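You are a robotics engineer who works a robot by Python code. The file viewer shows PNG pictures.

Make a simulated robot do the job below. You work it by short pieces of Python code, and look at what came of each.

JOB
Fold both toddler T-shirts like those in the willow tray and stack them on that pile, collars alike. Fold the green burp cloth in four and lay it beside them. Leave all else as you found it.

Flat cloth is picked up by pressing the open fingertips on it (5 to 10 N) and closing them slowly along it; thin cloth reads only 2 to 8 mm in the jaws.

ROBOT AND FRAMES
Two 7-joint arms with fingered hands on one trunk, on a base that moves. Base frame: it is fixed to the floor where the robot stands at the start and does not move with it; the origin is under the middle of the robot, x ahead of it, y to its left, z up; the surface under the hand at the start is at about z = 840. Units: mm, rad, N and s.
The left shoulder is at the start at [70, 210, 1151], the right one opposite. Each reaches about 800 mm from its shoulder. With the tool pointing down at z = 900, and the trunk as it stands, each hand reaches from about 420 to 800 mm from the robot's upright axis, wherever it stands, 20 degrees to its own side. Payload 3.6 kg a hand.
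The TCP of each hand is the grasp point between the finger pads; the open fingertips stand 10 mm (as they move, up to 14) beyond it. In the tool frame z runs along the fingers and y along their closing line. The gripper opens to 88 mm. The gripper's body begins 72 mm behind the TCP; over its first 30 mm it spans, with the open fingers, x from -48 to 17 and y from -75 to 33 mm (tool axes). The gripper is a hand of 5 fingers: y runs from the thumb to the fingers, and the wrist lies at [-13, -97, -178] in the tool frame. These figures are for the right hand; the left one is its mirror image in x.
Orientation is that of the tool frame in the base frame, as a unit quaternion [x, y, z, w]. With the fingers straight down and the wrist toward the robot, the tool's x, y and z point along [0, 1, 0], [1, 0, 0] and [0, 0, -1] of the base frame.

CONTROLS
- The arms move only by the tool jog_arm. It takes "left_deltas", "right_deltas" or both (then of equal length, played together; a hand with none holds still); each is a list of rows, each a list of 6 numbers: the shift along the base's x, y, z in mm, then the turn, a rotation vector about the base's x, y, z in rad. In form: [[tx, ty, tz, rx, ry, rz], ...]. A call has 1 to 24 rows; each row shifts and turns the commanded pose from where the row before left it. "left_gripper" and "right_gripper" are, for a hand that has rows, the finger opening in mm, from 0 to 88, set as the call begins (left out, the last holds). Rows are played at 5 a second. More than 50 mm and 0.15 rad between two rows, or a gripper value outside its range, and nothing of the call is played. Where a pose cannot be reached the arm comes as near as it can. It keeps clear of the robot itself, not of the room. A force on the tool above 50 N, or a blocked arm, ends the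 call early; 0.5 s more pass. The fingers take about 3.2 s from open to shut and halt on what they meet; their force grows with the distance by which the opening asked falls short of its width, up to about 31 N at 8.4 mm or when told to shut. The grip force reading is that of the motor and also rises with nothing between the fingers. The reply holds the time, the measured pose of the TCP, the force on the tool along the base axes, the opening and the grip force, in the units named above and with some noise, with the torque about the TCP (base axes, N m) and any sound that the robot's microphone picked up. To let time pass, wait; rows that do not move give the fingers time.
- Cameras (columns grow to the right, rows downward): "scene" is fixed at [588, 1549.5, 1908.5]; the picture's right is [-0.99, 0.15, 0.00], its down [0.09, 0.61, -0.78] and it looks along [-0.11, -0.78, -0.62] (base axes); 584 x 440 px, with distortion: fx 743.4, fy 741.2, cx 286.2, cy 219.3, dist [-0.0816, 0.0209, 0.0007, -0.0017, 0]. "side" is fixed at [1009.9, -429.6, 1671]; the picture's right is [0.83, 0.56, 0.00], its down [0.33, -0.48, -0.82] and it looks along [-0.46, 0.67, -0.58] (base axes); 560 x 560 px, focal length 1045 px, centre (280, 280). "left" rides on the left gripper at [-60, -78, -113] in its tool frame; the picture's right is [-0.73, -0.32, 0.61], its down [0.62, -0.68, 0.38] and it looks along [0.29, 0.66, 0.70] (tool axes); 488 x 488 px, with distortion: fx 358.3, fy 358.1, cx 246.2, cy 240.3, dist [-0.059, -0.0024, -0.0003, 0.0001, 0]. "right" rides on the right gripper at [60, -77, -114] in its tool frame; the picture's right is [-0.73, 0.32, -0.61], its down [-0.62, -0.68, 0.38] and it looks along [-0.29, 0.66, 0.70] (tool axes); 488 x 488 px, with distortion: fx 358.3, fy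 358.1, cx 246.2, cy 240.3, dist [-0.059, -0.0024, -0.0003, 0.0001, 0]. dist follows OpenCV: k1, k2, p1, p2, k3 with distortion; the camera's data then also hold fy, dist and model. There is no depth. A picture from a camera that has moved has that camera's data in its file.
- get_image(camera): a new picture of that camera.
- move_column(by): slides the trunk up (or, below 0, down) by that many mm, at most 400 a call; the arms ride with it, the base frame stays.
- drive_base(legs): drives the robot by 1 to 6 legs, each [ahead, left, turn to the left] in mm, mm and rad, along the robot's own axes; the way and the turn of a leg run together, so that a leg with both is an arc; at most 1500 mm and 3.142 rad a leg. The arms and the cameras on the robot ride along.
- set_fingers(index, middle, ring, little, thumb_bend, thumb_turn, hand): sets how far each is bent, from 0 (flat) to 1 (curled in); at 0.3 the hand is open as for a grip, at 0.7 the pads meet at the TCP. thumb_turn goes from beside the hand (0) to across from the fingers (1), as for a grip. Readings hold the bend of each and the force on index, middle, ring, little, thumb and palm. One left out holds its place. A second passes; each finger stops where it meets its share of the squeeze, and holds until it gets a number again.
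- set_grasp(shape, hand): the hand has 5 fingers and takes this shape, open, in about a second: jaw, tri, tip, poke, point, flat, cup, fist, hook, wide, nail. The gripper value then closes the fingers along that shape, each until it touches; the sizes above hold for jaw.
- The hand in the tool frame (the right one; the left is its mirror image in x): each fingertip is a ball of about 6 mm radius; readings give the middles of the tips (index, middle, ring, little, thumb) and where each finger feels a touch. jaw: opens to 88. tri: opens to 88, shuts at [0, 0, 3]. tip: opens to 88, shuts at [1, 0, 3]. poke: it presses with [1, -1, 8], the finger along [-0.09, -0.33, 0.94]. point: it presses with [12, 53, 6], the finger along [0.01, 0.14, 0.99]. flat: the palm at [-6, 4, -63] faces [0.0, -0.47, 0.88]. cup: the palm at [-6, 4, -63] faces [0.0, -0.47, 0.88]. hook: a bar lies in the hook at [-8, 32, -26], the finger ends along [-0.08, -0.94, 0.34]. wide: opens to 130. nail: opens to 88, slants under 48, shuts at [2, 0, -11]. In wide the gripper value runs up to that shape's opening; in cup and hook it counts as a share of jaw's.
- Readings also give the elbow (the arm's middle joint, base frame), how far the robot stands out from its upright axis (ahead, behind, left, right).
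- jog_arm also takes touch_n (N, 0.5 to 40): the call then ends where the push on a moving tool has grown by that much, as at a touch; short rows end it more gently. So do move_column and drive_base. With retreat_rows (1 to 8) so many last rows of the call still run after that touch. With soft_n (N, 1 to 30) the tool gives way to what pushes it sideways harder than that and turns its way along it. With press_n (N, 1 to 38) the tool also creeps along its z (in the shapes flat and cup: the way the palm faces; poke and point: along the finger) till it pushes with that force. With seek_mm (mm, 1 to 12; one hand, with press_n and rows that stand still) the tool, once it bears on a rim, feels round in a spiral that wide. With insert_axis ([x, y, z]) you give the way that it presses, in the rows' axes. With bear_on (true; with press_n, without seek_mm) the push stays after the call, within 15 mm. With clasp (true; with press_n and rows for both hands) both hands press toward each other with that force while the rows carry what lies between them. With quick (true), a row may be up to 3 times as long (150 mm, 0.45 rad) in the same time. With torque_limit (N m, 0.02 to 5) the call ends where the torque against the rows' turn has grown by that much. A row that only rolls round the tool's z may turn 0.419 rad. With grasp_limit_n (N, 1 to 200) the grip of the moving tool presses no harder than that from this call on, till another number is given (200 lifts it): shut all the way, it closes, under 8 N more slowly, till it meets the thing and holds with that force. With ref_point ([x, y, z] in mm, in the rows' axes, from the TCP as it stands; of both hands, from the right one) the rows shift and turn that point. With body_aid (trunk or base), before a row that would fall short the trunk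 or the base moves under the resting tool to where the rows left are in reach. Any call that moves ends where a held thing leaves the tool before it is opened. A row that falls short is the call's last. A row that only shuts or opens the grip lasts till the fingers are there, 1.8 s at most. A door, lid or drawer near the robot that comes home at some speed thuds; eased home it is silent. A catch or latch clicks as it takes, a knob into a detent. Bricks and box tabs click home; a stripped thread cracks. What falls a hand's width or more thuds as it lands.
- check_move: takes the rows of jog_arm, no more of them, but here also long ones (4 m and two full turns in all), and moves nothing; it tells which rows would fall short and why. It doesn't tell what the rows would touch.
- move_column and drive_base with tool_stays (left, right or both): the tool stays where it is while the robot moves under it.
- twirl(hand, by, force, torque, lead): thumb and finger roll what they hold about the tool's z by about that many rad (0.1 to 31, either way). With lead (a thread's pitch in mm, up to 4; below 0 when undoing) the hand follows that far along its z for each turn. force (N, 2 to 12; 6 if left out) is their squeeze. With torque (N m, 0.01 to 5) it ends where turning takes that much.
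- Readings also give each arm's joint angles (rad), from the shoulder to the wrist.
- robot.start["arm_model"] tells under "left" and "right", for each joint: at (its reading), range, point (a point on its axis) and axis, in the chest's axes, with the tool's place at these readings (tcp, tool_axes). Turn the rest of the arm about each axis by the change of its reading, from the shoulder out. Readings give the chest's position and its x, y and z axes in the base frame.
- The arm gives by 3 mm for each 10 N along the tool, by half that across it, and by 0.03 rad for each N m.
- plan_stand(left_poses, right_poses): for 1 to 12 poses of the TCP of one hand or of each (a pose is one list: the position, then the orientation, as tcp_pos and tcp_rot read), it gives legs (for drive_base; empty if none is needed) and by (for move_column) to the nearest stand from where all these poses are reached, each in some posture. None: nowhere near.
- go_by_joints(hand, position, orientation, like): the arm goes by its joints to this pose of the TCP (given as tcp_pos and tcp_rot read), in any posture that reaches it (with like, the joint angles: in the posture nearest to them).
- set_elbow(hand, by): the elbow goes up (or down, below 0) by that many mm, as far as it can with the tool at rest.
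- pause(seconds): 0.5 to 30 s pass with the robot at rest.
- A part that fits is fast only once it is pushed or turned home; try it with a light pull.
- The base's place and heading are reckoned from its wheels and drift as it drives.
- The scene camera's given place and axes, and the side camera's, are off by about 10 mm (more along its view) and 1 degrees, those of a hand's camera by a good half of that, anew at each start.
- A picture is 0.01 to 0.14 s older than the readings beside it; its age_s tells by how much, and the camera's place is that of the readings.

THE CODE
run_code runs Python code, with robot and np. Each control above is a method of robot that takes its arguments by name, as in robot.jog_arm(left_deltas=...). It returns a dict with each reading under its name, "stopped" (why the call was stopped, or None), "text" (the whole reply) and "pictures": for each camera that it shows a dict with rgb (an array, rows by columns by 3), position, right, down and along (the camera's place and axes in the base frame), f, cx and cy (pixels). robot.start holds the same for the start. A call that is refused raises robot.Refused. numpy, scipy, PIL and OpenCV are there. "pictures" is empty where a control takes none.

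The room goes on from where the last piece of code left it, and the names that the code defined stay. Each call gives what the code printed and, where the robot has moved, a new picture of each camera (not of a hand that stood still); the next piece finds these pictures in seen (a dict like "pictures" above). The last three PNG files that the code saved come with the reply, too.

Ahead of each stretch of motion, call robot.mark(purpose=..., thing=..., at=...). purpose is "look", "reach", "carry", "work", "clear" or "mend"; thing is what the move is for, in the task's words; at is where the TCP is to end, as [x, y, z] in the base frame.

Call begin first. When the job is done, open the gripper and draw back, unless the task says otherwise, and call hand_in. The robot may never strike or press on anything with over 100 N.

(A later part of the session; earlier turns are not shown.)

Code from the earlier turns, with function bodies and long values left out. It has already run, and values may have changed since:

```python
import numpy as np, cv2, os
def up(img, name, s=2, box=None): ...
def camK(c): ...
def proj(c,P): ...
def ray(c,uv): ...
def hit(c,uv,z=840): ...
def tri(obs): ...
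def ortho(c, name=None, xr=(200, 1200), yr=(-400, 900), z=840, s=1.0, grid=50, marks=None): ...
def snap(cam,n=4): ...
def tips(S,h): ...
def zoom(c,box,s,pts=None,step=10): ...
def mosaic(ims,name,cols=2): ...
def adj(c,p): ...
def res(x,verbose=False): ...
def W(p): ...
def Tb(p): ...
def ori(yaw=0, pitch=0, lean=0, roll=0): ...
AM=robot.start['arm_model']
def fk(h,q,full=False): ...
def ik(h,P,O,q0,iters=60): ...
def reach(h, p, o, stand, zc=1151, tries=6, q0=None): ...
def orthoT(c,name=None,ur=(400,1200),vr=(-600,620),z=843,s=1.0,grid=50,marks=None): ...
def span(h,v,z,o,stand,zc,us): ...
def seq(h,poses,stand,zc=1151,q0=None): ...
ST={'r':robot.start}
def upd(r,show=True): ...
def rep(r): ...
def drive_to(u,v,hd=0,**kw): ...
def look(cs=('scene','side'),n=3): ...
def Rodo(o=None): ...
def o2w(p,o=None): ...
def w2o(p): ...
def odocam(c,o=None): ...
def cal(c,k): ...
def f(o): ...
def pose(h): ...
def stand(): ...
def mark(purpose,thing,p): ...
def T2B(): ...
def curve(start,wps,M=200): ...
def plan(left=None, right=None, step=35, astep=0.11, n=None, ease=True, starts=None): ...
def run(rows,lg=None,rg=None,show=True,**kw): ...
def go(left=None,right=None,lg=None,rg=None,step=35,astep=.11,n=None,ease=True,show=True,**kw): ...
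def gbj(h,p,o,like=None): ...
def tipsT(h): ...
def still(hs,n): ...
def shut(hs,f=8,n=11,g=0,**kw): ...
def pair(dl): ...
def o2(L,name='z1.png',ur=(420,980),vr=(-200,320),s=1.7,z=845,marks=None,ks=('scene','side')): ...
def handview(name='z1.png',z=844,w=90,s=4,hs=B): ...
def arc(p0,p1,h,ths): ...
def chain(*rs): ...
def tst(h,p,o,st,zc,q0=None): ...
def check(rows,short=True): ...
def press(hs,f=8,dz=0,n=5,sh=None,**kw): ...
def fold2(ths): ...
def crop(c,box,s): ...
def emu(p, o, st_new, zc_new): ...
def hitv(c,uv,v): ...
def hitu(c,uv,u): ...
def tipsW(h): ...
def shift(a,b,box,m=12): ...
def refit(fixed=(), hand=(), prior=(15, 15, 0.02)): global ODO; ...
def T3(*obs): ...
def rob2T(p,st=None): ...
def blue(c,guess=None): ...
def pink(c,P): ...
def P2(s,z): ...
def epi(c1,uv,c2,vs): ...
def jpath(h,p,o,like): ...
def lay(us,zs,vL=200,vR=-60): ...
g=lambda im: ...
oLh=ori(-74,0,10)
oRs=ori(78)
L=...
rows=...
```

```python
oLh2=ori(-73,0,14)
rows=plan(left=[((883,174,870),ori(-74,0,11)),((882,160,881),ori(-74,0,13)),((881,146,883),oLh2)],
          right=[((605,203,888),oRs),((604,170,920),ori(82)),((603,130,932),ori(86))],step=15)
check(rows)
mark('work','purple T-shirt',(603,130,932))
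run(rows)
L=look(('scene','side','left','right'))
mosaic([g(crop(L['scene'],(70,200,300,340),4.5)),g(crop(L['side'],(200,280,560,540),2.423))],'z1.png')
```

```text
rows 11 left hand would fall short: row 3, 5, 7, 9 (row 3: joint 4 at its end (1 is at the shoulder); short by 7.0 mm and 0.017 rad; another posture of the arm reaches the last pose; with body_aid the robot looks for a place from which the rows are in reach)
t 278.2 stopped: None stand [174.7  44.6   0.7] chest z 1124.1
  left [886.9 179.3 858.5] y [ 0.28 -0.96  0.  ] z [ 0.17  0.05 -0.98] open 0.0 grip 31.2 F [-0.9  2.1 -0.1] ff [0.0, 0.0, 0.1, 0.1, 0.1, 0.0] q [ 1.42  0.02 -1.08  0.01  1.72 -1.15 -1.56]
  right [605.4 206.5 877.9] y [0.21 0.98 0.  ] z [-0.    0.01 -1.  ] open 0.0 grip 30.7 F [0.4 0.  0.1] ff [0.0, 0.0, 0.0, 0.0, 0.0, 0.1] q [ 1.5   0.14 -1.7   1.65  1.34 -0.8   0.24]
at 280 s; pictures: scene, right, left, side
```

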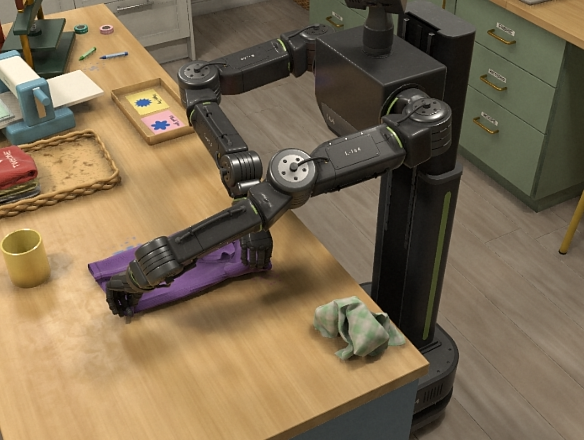

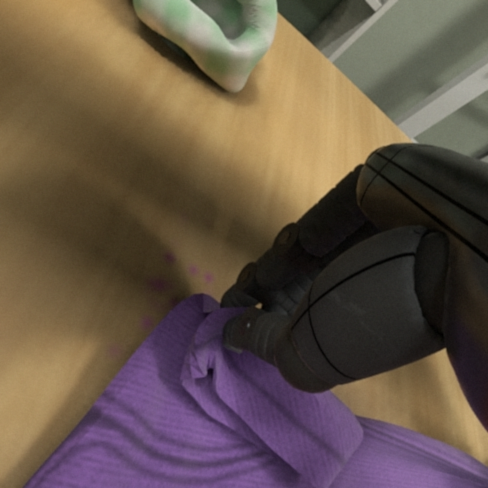

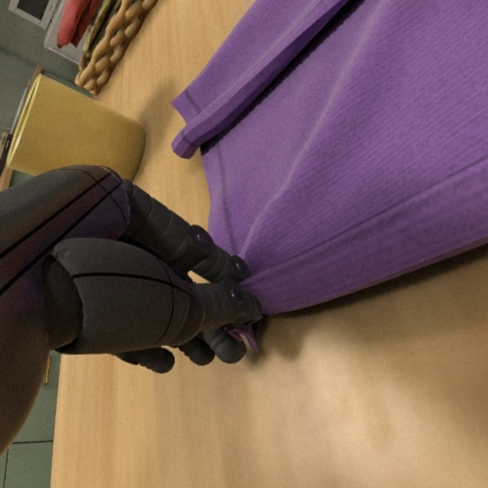

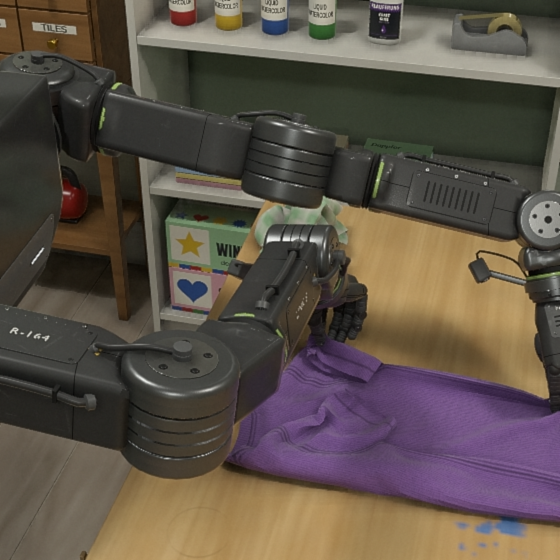

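```python
print(ST['r']['text'][-700:])
q=np.array(ST['r']['left_joint angles'])
for q4 in [0,.05,.1,.15,.2,.3,.4,.5,.6]:
    qq=q.copy(); qq[3]=q4; p_,o_,pts,_=fk('left',qq,True); print(q4,round(np.linalg.norm(pts[5]-pts[1]),1),round(np.linalg.norm(pts[6]-pts[0]),1))
qt=jpath('left',(882,168,876),ori(-74,0,12),[1.45,0.24,-1.3,0.5,1.9,-1.04,-1.32])
print(AM['left']['range'])
```

```text
.71, 0.72, 0.72, 0.66, 1.0]
right_finger forces: [0.0, 0.0, 0.0, 0.0, 0.0, 0.1]
right_fingertips: [[5.2, -0.1, 3.1], [-9.4, -0.1, 4.1], [-23.0, -0.8, 1.3], [-35.7, 0.2, -9.3], [-0.5, -9.0, 1.7]]
right_joint angles: [1.499, 0.136, -1.702, 1.653, 1.342, -0.799, 0.244]
right_elbow: [583.0, 29.0, 1098.0]
left joints allow a turn about the tool's z of: [0.0, 0.0]
right joints allow a turn about the tool's z of: [0.698, -1.222]
trunk travel left (down, up): [-660.0, 280.0]
robot x, y, heading: [148.8, 109.9, 0.36]
stands out: [760.0, 270.0, 280.0, 280.0]
chest position: [155.8, 109.0, 1124.1]
chest axes: [[0.9368, 0.3497, -0.0038], [-0.3497, 0.9368, -0.0006], [0.0033, 0.0019, 1.0]]
stops so far: 1
0 598.1 624.2
0.05 599.4 623.7
0.1 600.3 622.9
0.15 600.8 621.7
0.2 600.9 620.1
0.3 600.1 615.7
0.4 597.8 609.8
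0.5 593.9 602.3
0.6 588.6 593.4
err 0.3 [ 1.39  0.24 -1.36  0.53  1.86 -1.04 -1.25]
   0.0 [880. 183. 863.] [ 547.  238. 1094.] [ 832.  270. 1040.] [ 0.18  0.05 -0.98]
   0.17 [886. 182. 870.] [ 547.  248. 1091.] [ 835.  269. 1047.] [ 0.2   0.05 -0.98]
   0.33 [890. 181. 876.] [ 546.  259. 1088.] [ 837.  267. 1052.] [ 0.21  0.06 -0.98]
   0.5 [892. 178. 880.] [ 546.  269. 1085.] [ 837.  264. 1056.] [ 0.22  0.06 -0.97]
   0.67 [890. 174. 881.] [ 544.  280. 1083.] [ 835.  260. 1057.] [ 0.22  0.06 -0.97]
   0.83 [886. 170. 880.] [ 543.  291. 1080.] [ 833.  256. 1056.] [ 0.21  0.06 -0.98]
   1.0 [879. 165. 876.] [ 541.  302. 1078.] [ 828.  251. 1053.] [ 0.2   0.06 -0.98]
[[-1.15192, 2.96706], [-0.40143, 2.56563], [-2.56563, 2.56563], [0.03491, 2.51327], [-2.86234, 2.86234], [-1.41372, 1.41372], [-3.00197, 3.00197]]
at 280 s; pictures: none, as the robot has not moved
```

```python
mark('work','purple T-shirt',(882,168,877))
gbj('left',(882,168,877),ori(-74,0,12),qt)
rows=plan(left=[((881,158,882),ori(-74,0,13)),((881,146,883),oLh2)],
          right=[((604,172,918),ori(82)),((603,130,932),ori(86))],step=16)
if check(rows):
    mark('work','purple T-shirt',(603,130,932))
    run(rows)
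L=look(('scene','side','left','right'))
mosaic([g(crop(L['scene'],(70,200,300,340),4.5)),g(crop(L['side'],(200,280,560,540),2.423))],'z1.png')
```

```text
t 281.6 stopped: None stand [174.7  44.6   0.7] chest z 1124.1
  left [880.8 167.8 876.6] y [ 0.28 -0.96 -0.  ] z [ 0.2   0.06 -0.98] open 0.0 grip 30.6 F [ 0.7 -0.2 -0.1] ff [0.1, 0.0, 0.1, 0.1, 0.0, 0.0] q [ 1.35  0.3  -1.24  0.65  1.71 -1.06 -1.18]
  right [605.4 206.5 877.7] y [0.21 0.98 0.  ] z [-0.    0.01 -1.  ] open 0.0 grip 31.3 F [0.3 0.2 0.6] ff [0.0, 0.0, 0.1, 0.0, 0.0, 0.0] q [ 1.5   0.14 -1.7   1.65  1.34 -0.8   0.24]
rows 9 every row is in reach
t 284.8 stopped: None stand [174.7  44.6   0.7] chest z 1131.5
  left [881.5 146.2 882.9] y [ 0.29 -0.96  0.  ] z [ 0.23  0.07 -0.97] open 0.0 grip 30.9 F [ 0.1 -0.   0.4] ff [0.1, 0.1, 0.0, 0.0, 0.1, 0.0] q [ 1.34  0.29 -1.25  0.72  1.66 -1.01 -1.1 ]
  right [603.5 129.9 932.1] y [ 0.07  1.   -0.  ] z [ 0. -0. -1.] open 0.0 grip 30.9 F [0.9 0.9 0.6] ff [0.0, 0.0, 0.0, 0.1, 0.0, 0.0] q [ 1.55  0.38 -1.61  1.84  1.56 -0.89 -0.04]
at 287 s; pictures: scene, right, left, side
```

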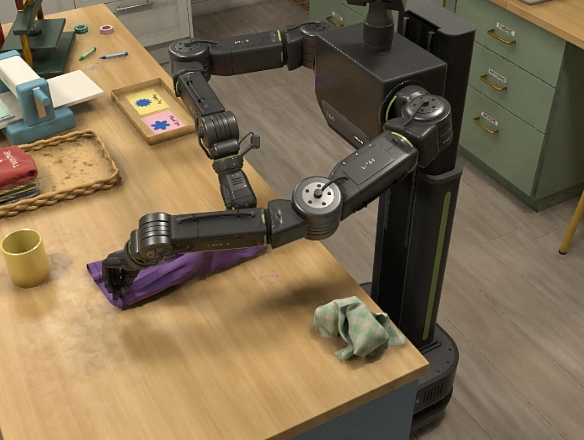

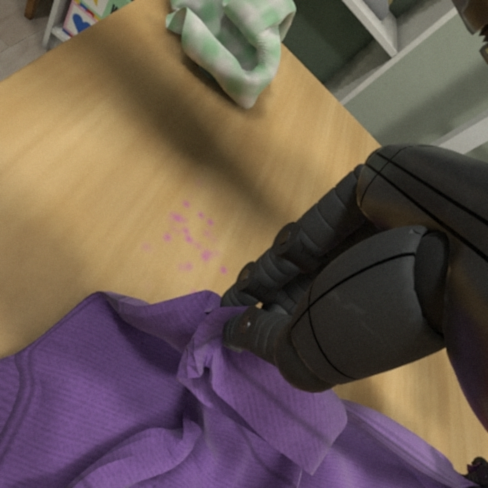

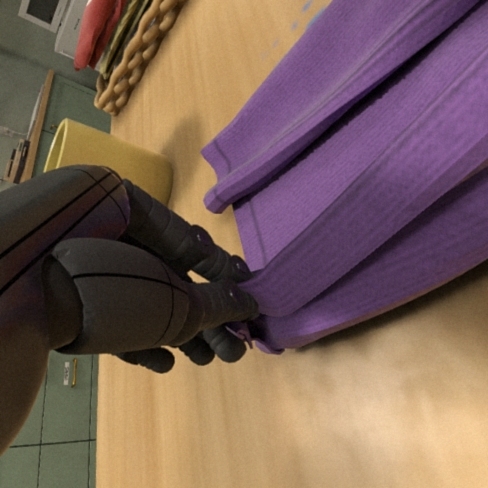

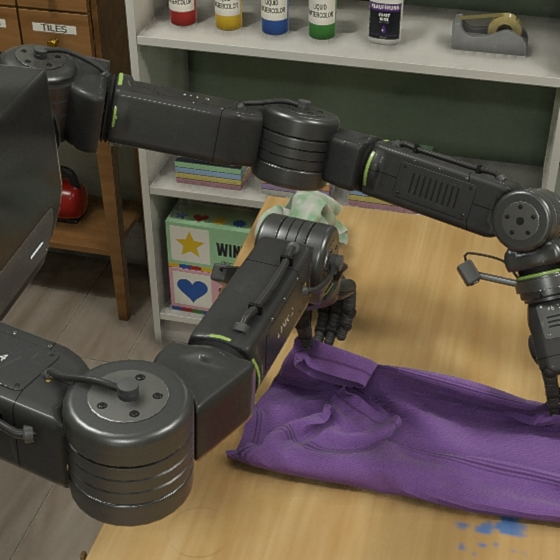

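```python
mosaic([orthoT(L['scene'],None,(500,960),(-60,240),846,2,20),orthoT(L['side'],None,(500,960),(-60,240),846,2,20),g(orthoT(L['left'],None,(500,960),(-60,240),848,2,20))],'z1.png',3)
mosaic([g(crop(L['right'],(0,230,488,488),3))],'z2.png',1)
mosaic([g(orthoT(L['right'],None,(500,760),(20,260),846,3.5,20)),g(crop(L['side'],(210,310,420,490),5.055))],'z3.png',2)
```

```text
at 287 s; pictures: z1.png, z2.png
```

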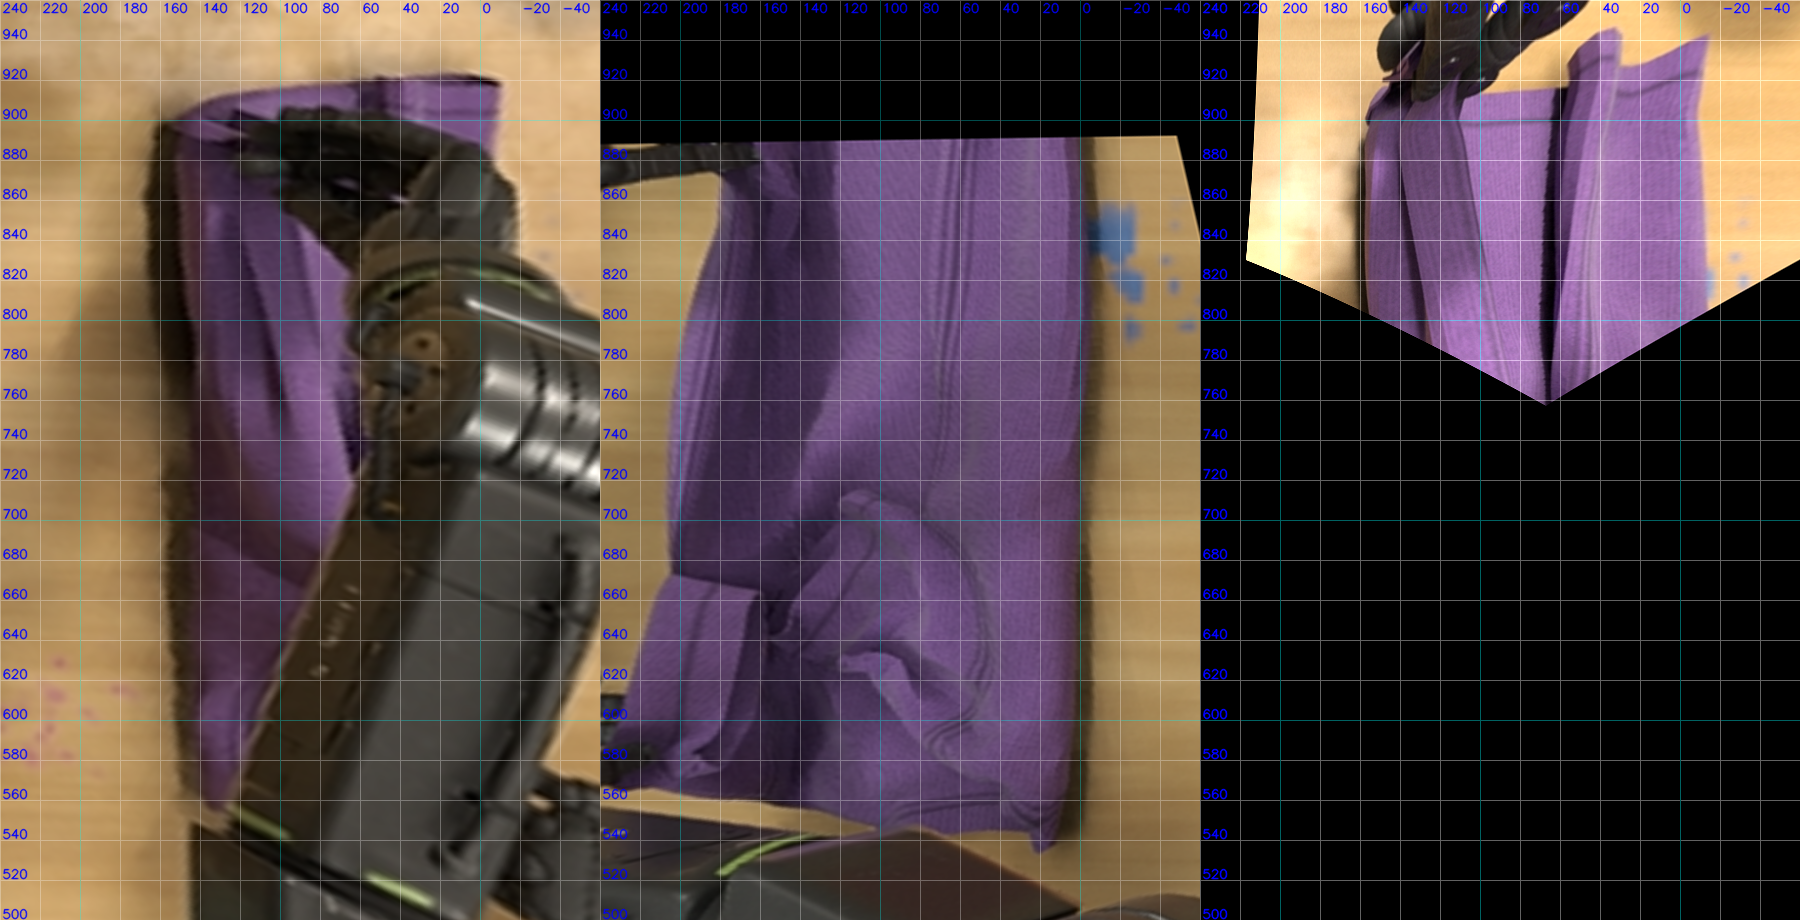

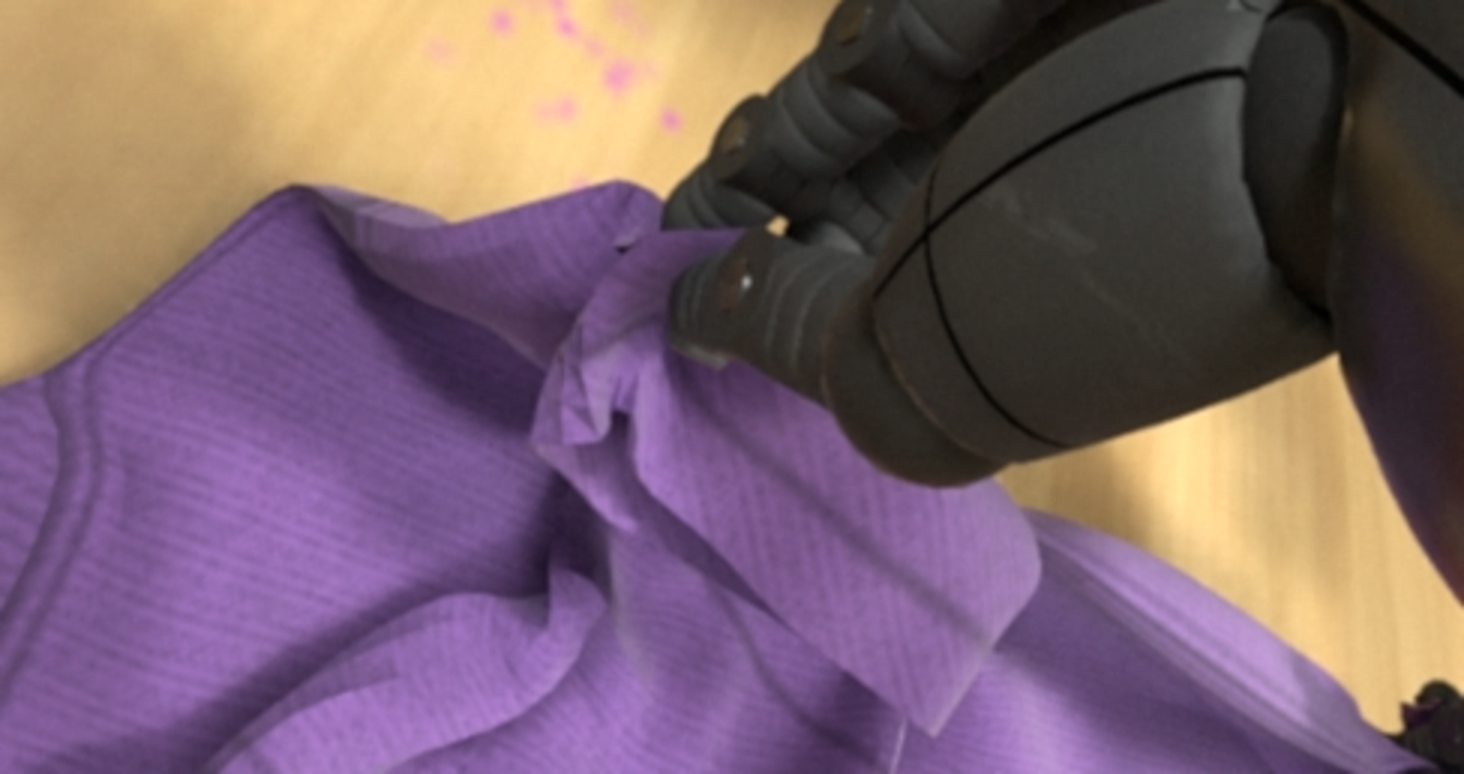

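```python
rows=plan(left=[((882,132,877),oLh2),((883,121,866),oLh2)],
          right=[((602,94,912),ori(90,10)),((601,71,876),ori(92,18))],step=15)
if check(rows):
    mark('work','purple T-shirt',(601,71,876))
    run(rows)
L=look(('scene','side','left','right'))
mosaic([orthoT(L['scene'],None,(500,960),(-60,240),846,2,20),orthoT(L['side'],None,(500,960),(-60,240),846,2,20),g(orthoT(L['left'],None,(500,960),(-60,240),848,2,20))],'z1.png',3)
```

```text
rows 8 every row is in reach
t 293.3 stopped: None stand [174.7  44.6   0.7] chest z 1130.7
  left [883.9 120.3 866.6] y [ 0.3  -0.96  0.  ] z [ 0.23  0.07 -0.97] open 0.0 grip 31.3 F [-0.5 -0.7 -0.3] ff [0.0, 0.0, 0.0, 0.0, 0.0, 0.1] q [ 1.33  0.2  -1.25  0.63  1.64 -0.98 -1.1 ]
  right [600.7  70.5 876.3] y [-0.04  0.95  0.31] z [-0.01  0.31 -0.95] open 0.0 grip 31.2 F [0.7 2.  1.3] ff [0.1, 0.0, 0.1, 0.0, 0.1, 0.0] q [ 1.23  0.69 -1.52  1.9   1.79 -0.64 -0.66]
at 295 s; pictures: scene, right, left, side, z1.png
```

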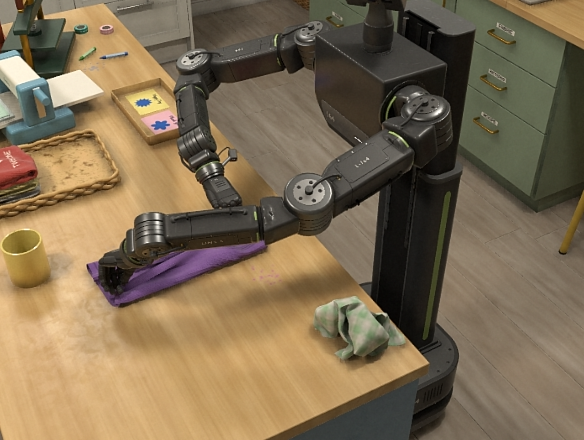

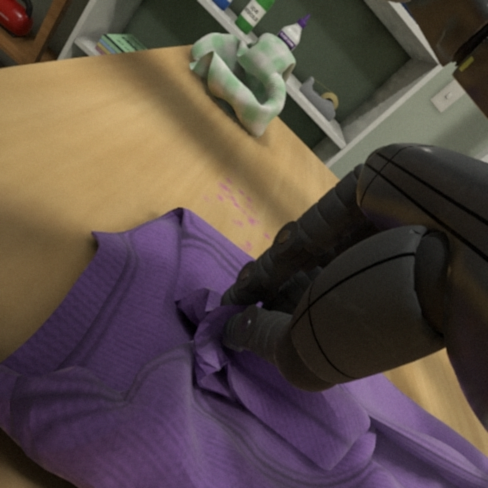

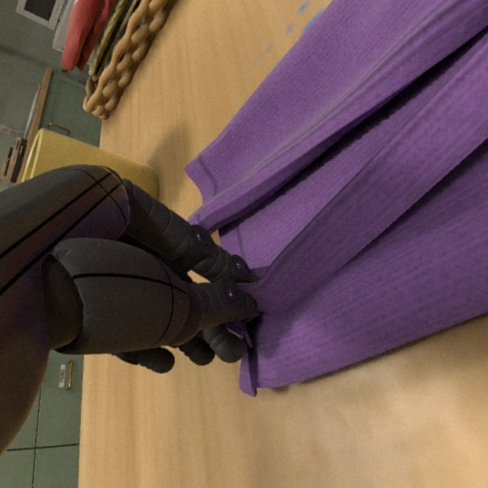

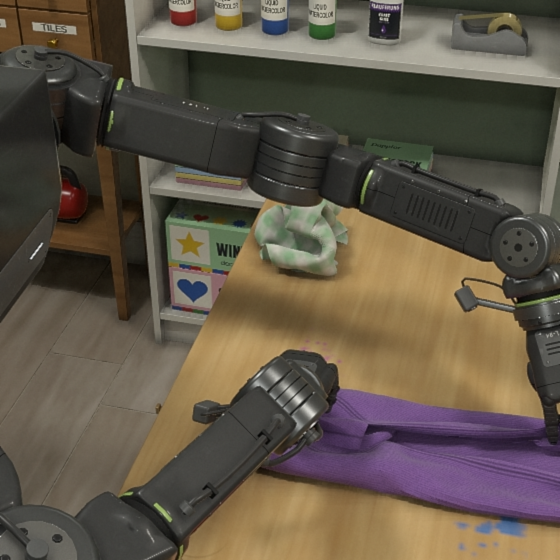

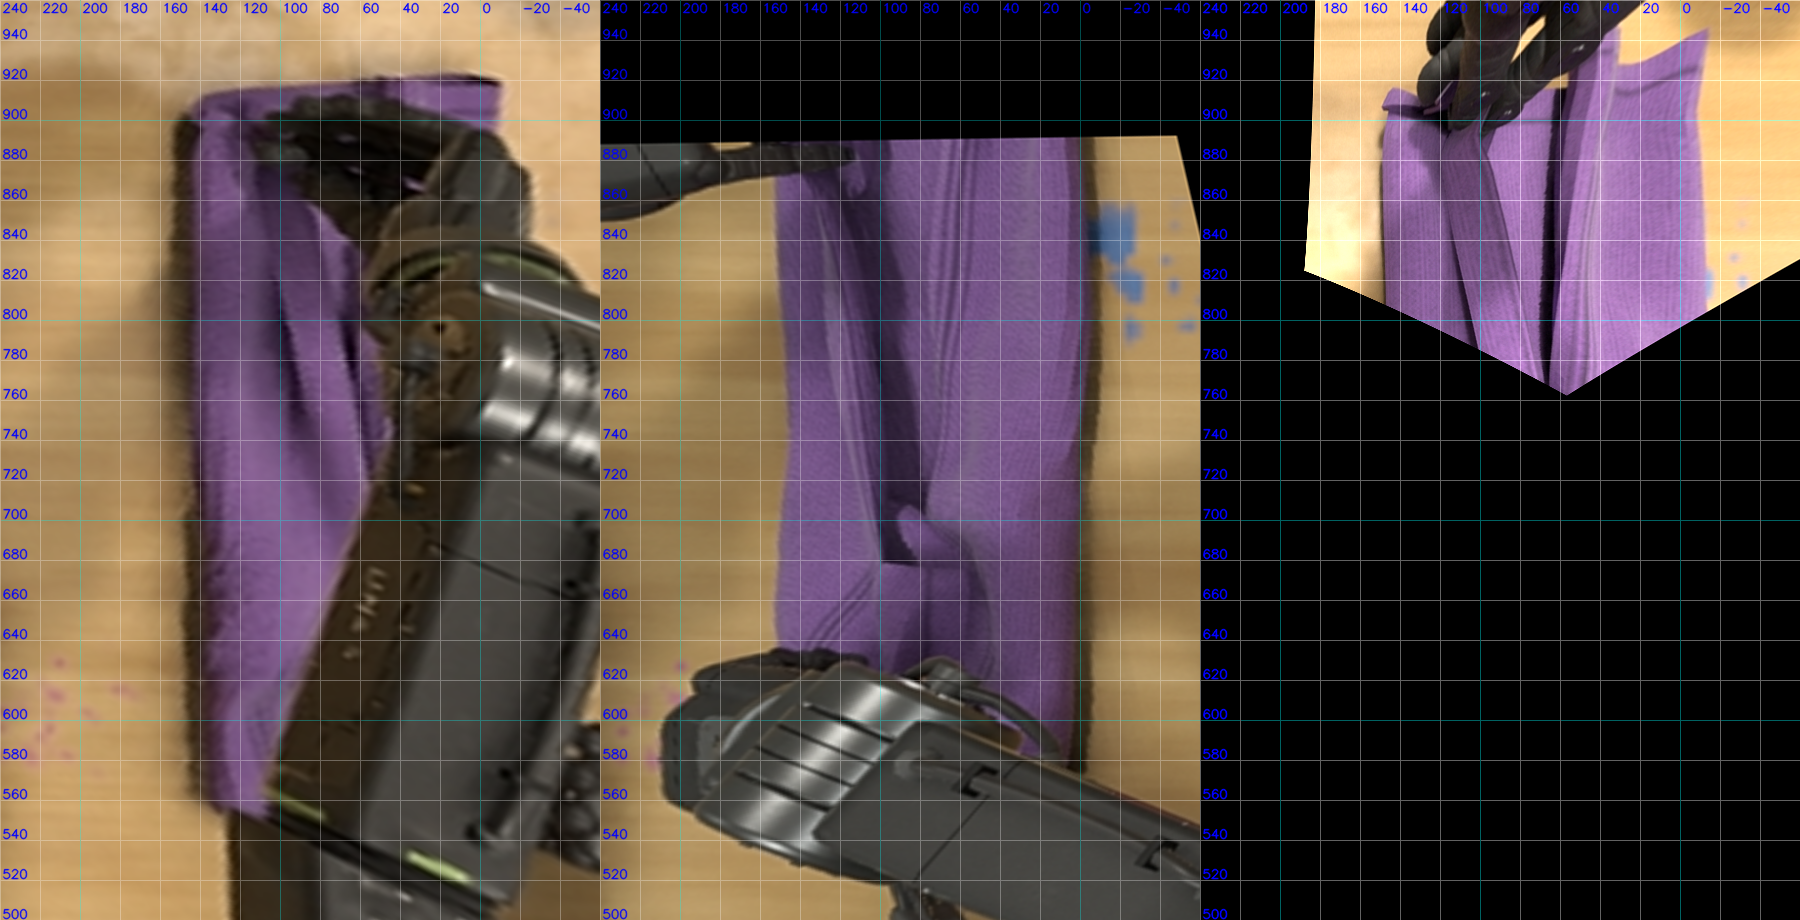

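```python
oR1=ori(92,18)
r1=plan(left=[((883,106,867),oLh2)],right=[((601,56,877),oR1)],n=5,ease=False)
r2=plan(left=[((882,97,884),oLh2),((880,112,915),ori(-55,0,8))],right=[((603,42,894),ori(90,16)),((640,20,935),ori(74,10))],step=22,ease=False,
        starts={'left':(np.array([883,106,867.]),oLh2),'right':(np.array([601,56,877.]),oR1)})
rows=chain(r1,r2)
if check(rows):
    mark('clear','purple T-shirt',(640,20,935))
    run(rows,lg=33,rg=33)
    L=look(('scene','side','left','right'))
    mosaic([orthoT(L['scene'],None,(500,960),(-60,240),848,2,20),orthoT(L['side'],None,(500,960),(-60,240),848,2,20),g(orthoT(L['left'],None,(500,960),(-60,240),850,2,20))],'z1.png',3)
```

```text
rows 10 every row is in reach
t 301.6 stopped: None stand [174.7  44.6   0.7] chest z 1130.8
  left [879.8 112.7 914.7] y [ 0.57 -0.82 -0.  ] z [ 0.11  0.08 -0.99] open 32.0 grip 0.1 F [ 0.1 -0.7  0.1] ff [0.1, 0.0, 0.0, 0.1, 0.0, 0.0] q [ 1.42  0.27 -1.36  0.83  1.53 -0.96 -0.53]
  right [639.7  20.3 934.7] y [0.27 0.95 0.18] z [ 0.05  0.17 -0.98] open 35.5 grip 0.0 F [-0.2  0.9  0.6] ff [0.0, 0.0, 0.1, 0.1, 0.0, 0.1] q [ 1.47  0.8  -1.57  2.    1.57 -0.72 -0.13]
at 302 s; pictures: scene, right, left, side, z1.png
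```

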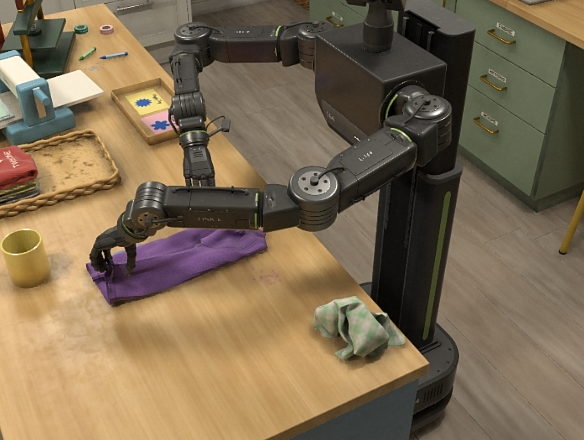

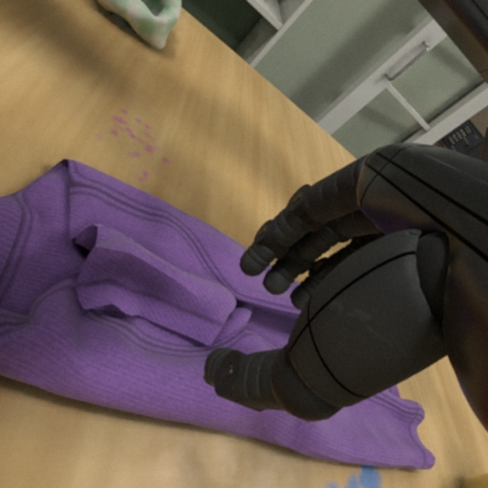

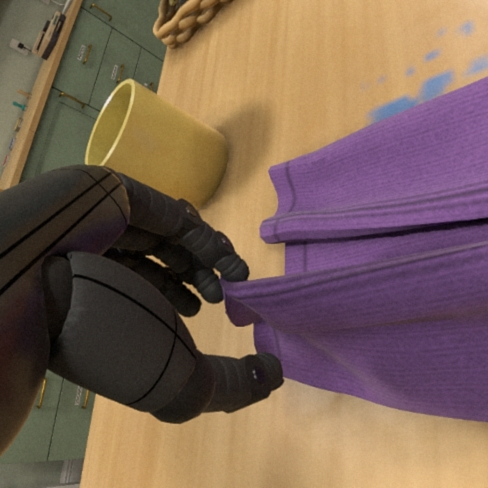

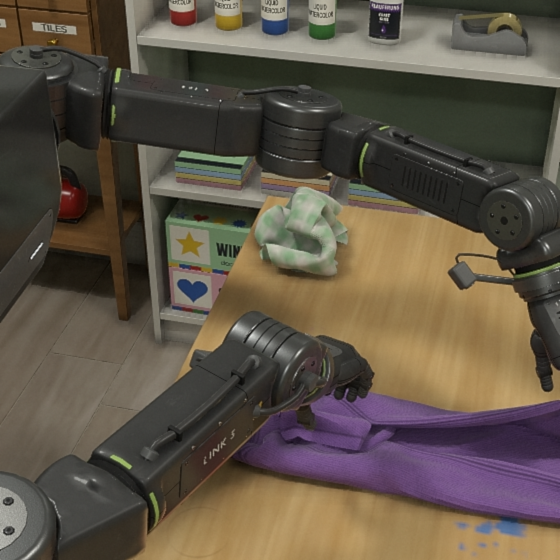

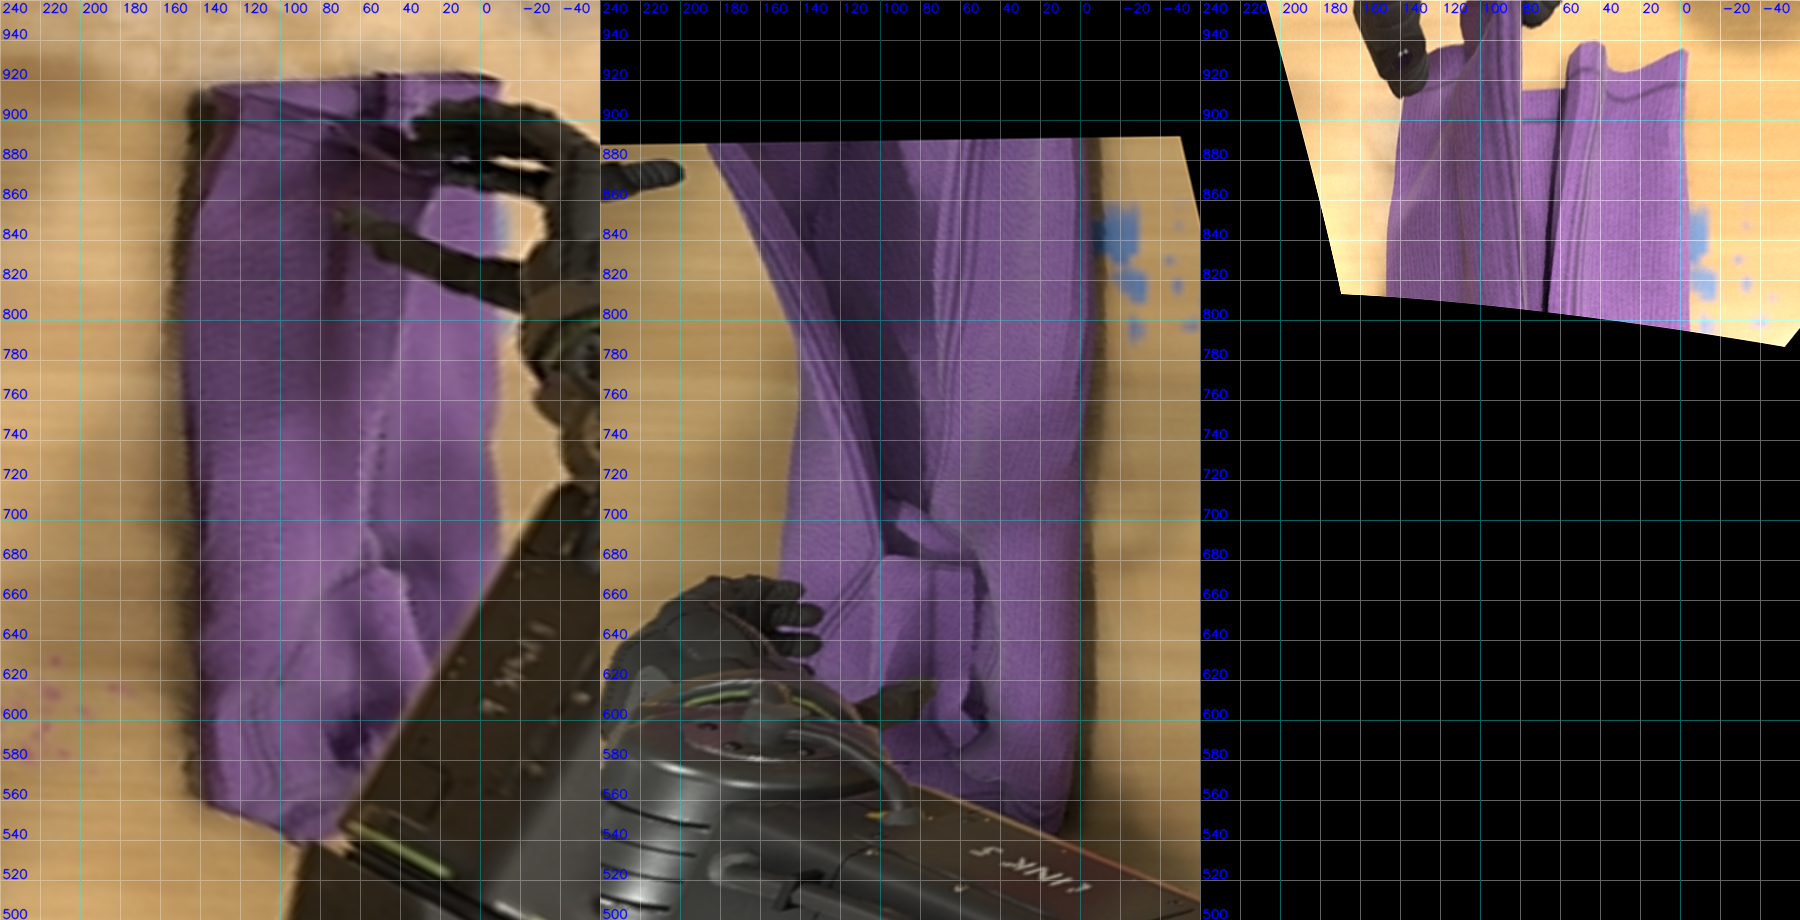

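```python
mosaic([g(crop(L['left'],(150,210,330,390),4.5)),g(crop(L['scene'],(75,215,165,305),9))],'z1.png')
print(tipsT('left').round(), ST['r']['left_bend'],ST['r']['left_finger forces'],ST['r']['left_fingertips'])
```

```text
[[888.  92. 911.]
 [901. 100. 913.]
 [912. 107. 918.]
 [923. 113. 929.]
 [867. 131. 911.]] [0.55, 0.55, 0.55, 0.55, 0.56, 1.0] [0.1, 0.0, 0.0, 0.1, 0.0, 0.0] [[-5.4, 22.1, 2.5], [9.4, 22.4, 3.1], [23.3, 22.8, -0.3], [36.6, 24.5, -9.0], [-0.9, -22.5, 3.3]]
at 302 s; pictures: z1.png
```

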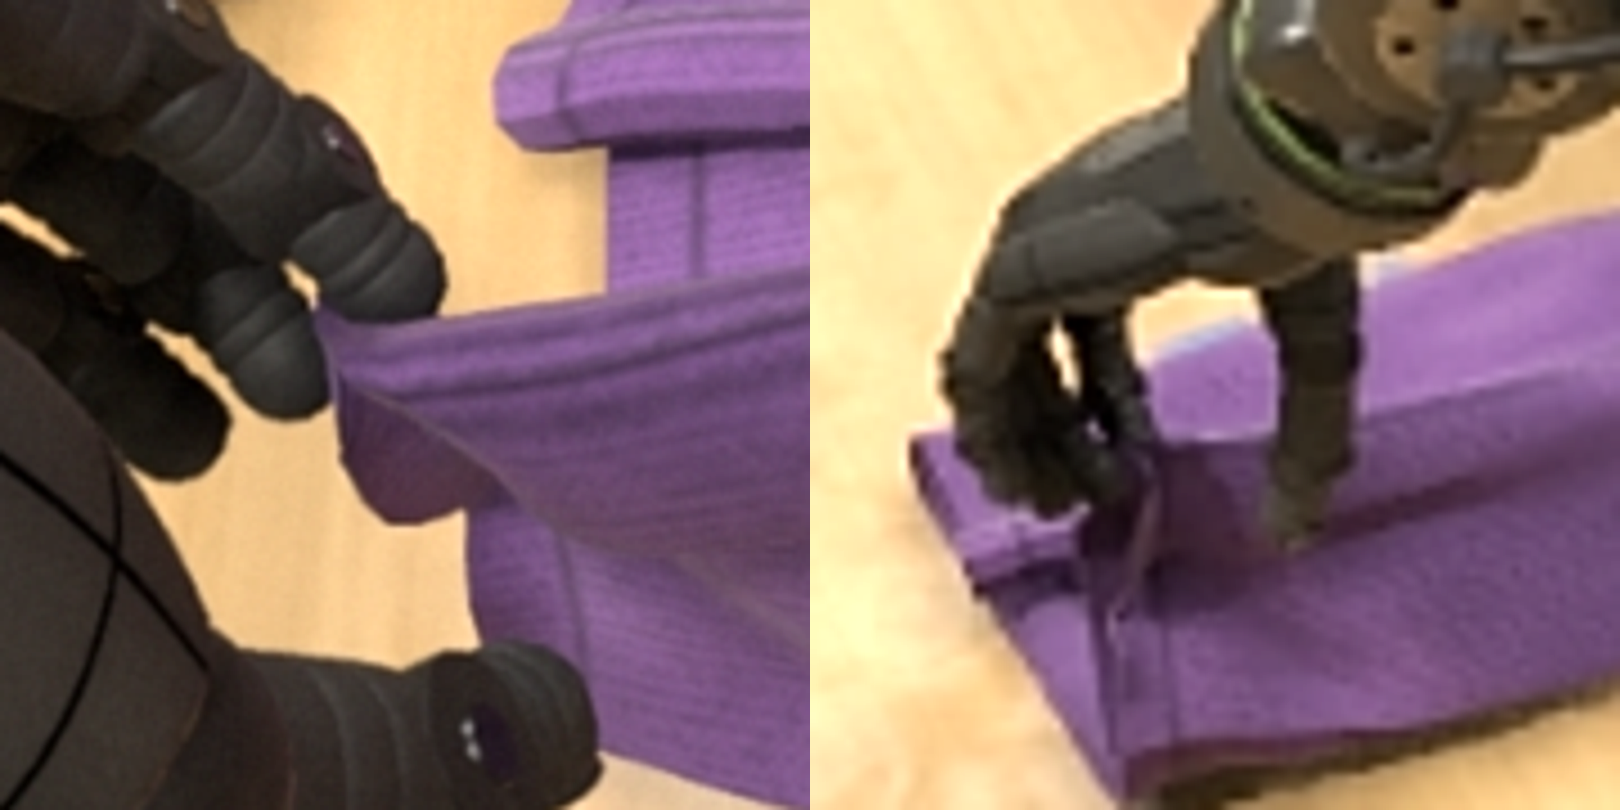

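```python
mark('mend','purple T-shirt',(888,104,886))
go(left=[((888,104,886),ori(-45,0,5))],step=14)
upd(robot.set_fingers(hand='left',index=0.3))
L=look(('scene','side','left'))
mosaic([g(crop(L['left'],(100,150,400,450),2.7)),g(crop(L['scene'],(75,215,165,305),9))],'z1.png')
```

```text
t 303.6 stopped: None stand [174.7  44.6   0.7] chest z 1130.8
  left [888.4 104.6 885.6] y [ 0.71 -0.7  -0.  ] z [ 0.06  0.06 -1.  ] open 32.0 grip 0.0 F [-0.4 -0.5  0.5] ff [0.0, 0.0, 0.1, 0.0, 0.0, 0.1] q [ 1.39  0.21 -1.38  0.74  1.46 -0.9  -0.34]
  right [640.   20.3 935.1] y [0.27 0.95 0.18] z [ 0.05  0.17 -0.98] open 35.5 grip 0.1 F [0.3 1.1 0.8] ff [0.1, 0.0, 0.1, 0.1, 0.0, 0.1] q [ 1.47  0.8  -1.57  2.    1.57 -0.72 -0.13]
t 304.8 stopped: None stand [174.7  44.6   0.7] chest z 1130.8
  left [888.2 104.1 885.7] y [ 0.71 -0.71 -0.  ] z [ 0.06  0.06 -1.  ] open 56.2 grip 0.0 F [-0.3 -0.7  0.5] ff [0.0, 0.0, 0.0, 0.1, 0.1, 0.1] q [ 1.39  0.21 -1.38  0.74  1.46 -0.9  -0.34]
  right [640.1  20.2 935. ] y [0.27 0.95 0.18] z [ 0.05  0.17 -0.98] open 35.5 grip 0.0 F [-0.1  0.6  0.9] ff [0.0, 0.1, 0.1, 0.0, 0.0, 0.0] q [ 1.47  0.8  -1.57  2.    1.57 -0.72 -0.13]
at 305 s; pictures: scene, left, side, z1.png
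```

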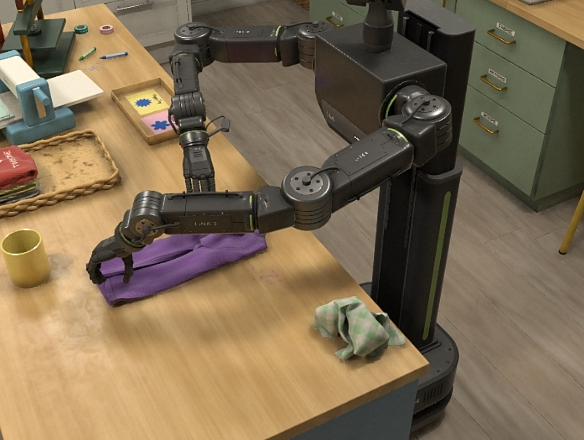

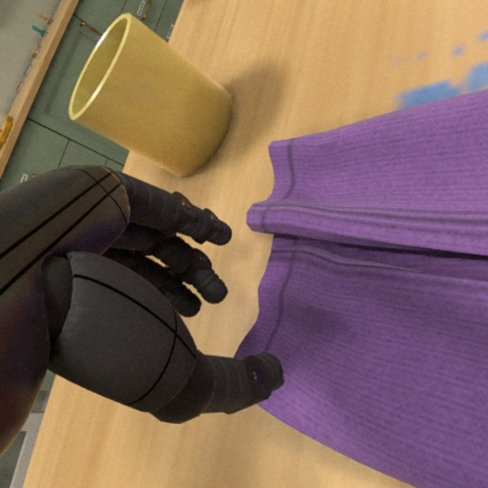

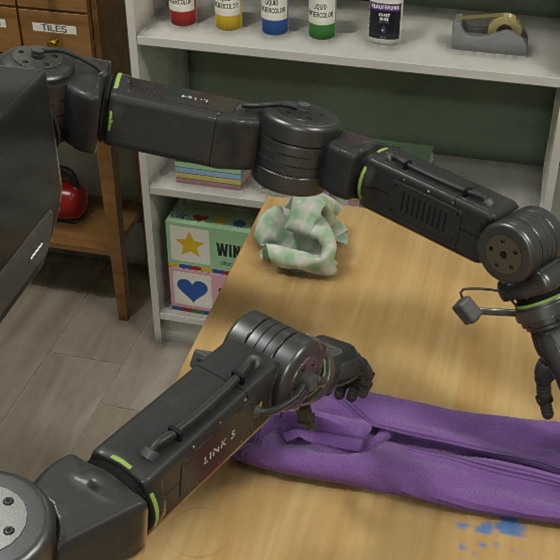

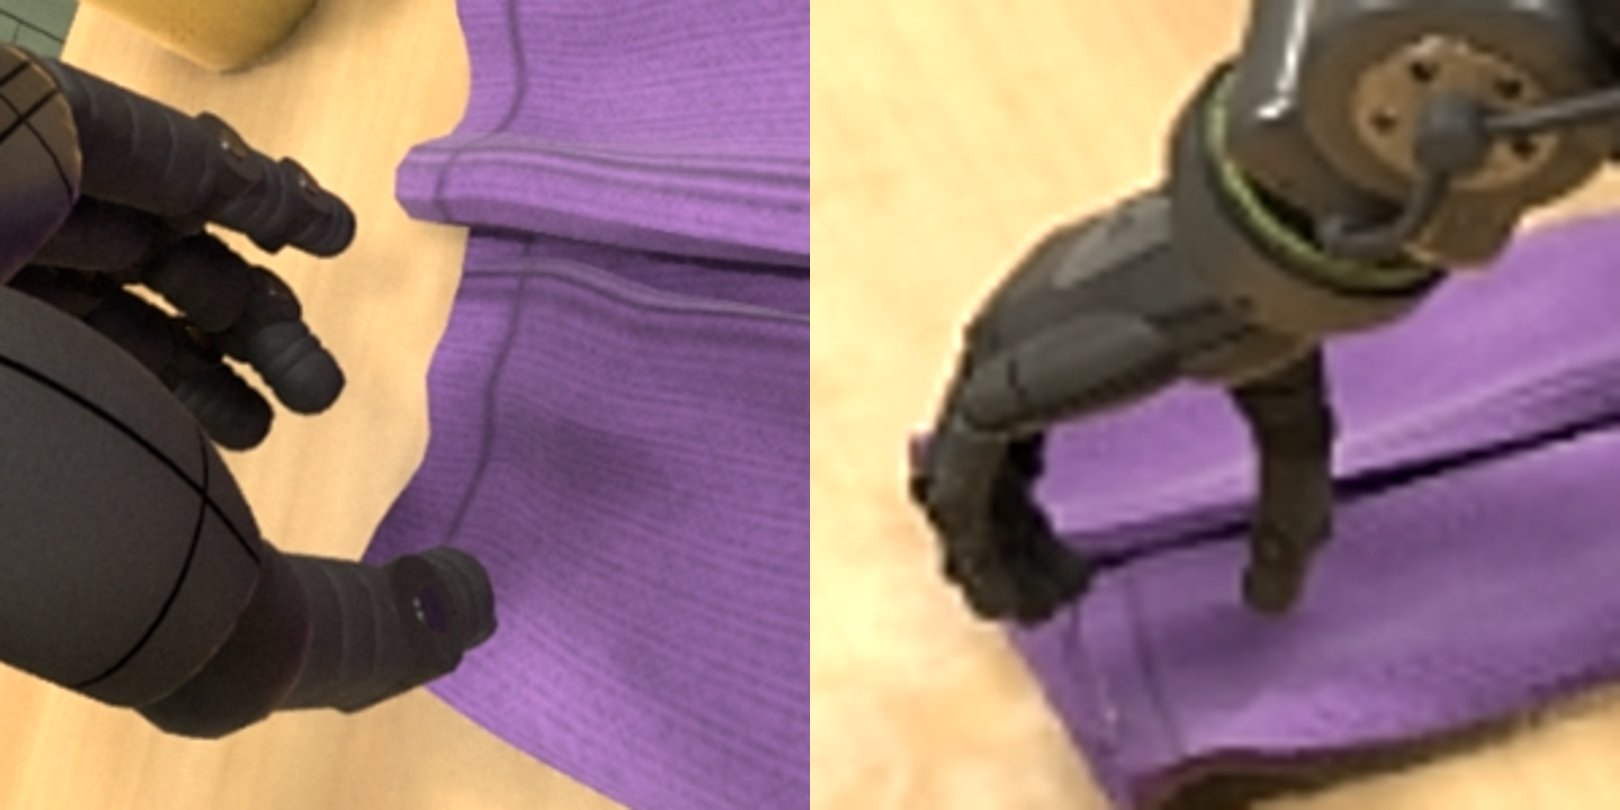

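```python
mosaic([orthoT(L['scene'],None,(500,960),(-60,240),848,2,20),orthoT(L['side'],None,(500,960),(-60,240),848,2,20),g(orthoT(L['left'],None,(500,960),(-60,240),850,2,20))],'z1.png',3)
st=stand()
for h,p,o in [('left',(903,124,851),ori(-18,6)),('right',(910,22,851),ori(18,6)),('left',(572,120,880),ori(-31,10)),('right',(572,16,880),ori(28,10))]:
    print(h,p,tst(h,p,o,st,1131))
```

```text
left (903, 124, 851) 0/q4=0.82,q6=-0.71
right (910, 22, 851) 0/q4=0.66,q6=-0.68
left (572, 120, 880) 0/q4=2.47,q6=-1.16
right (572, 16, 880) 0/q4=2.44,q6=-1.34
at 305 s; pictures: z1.png
```

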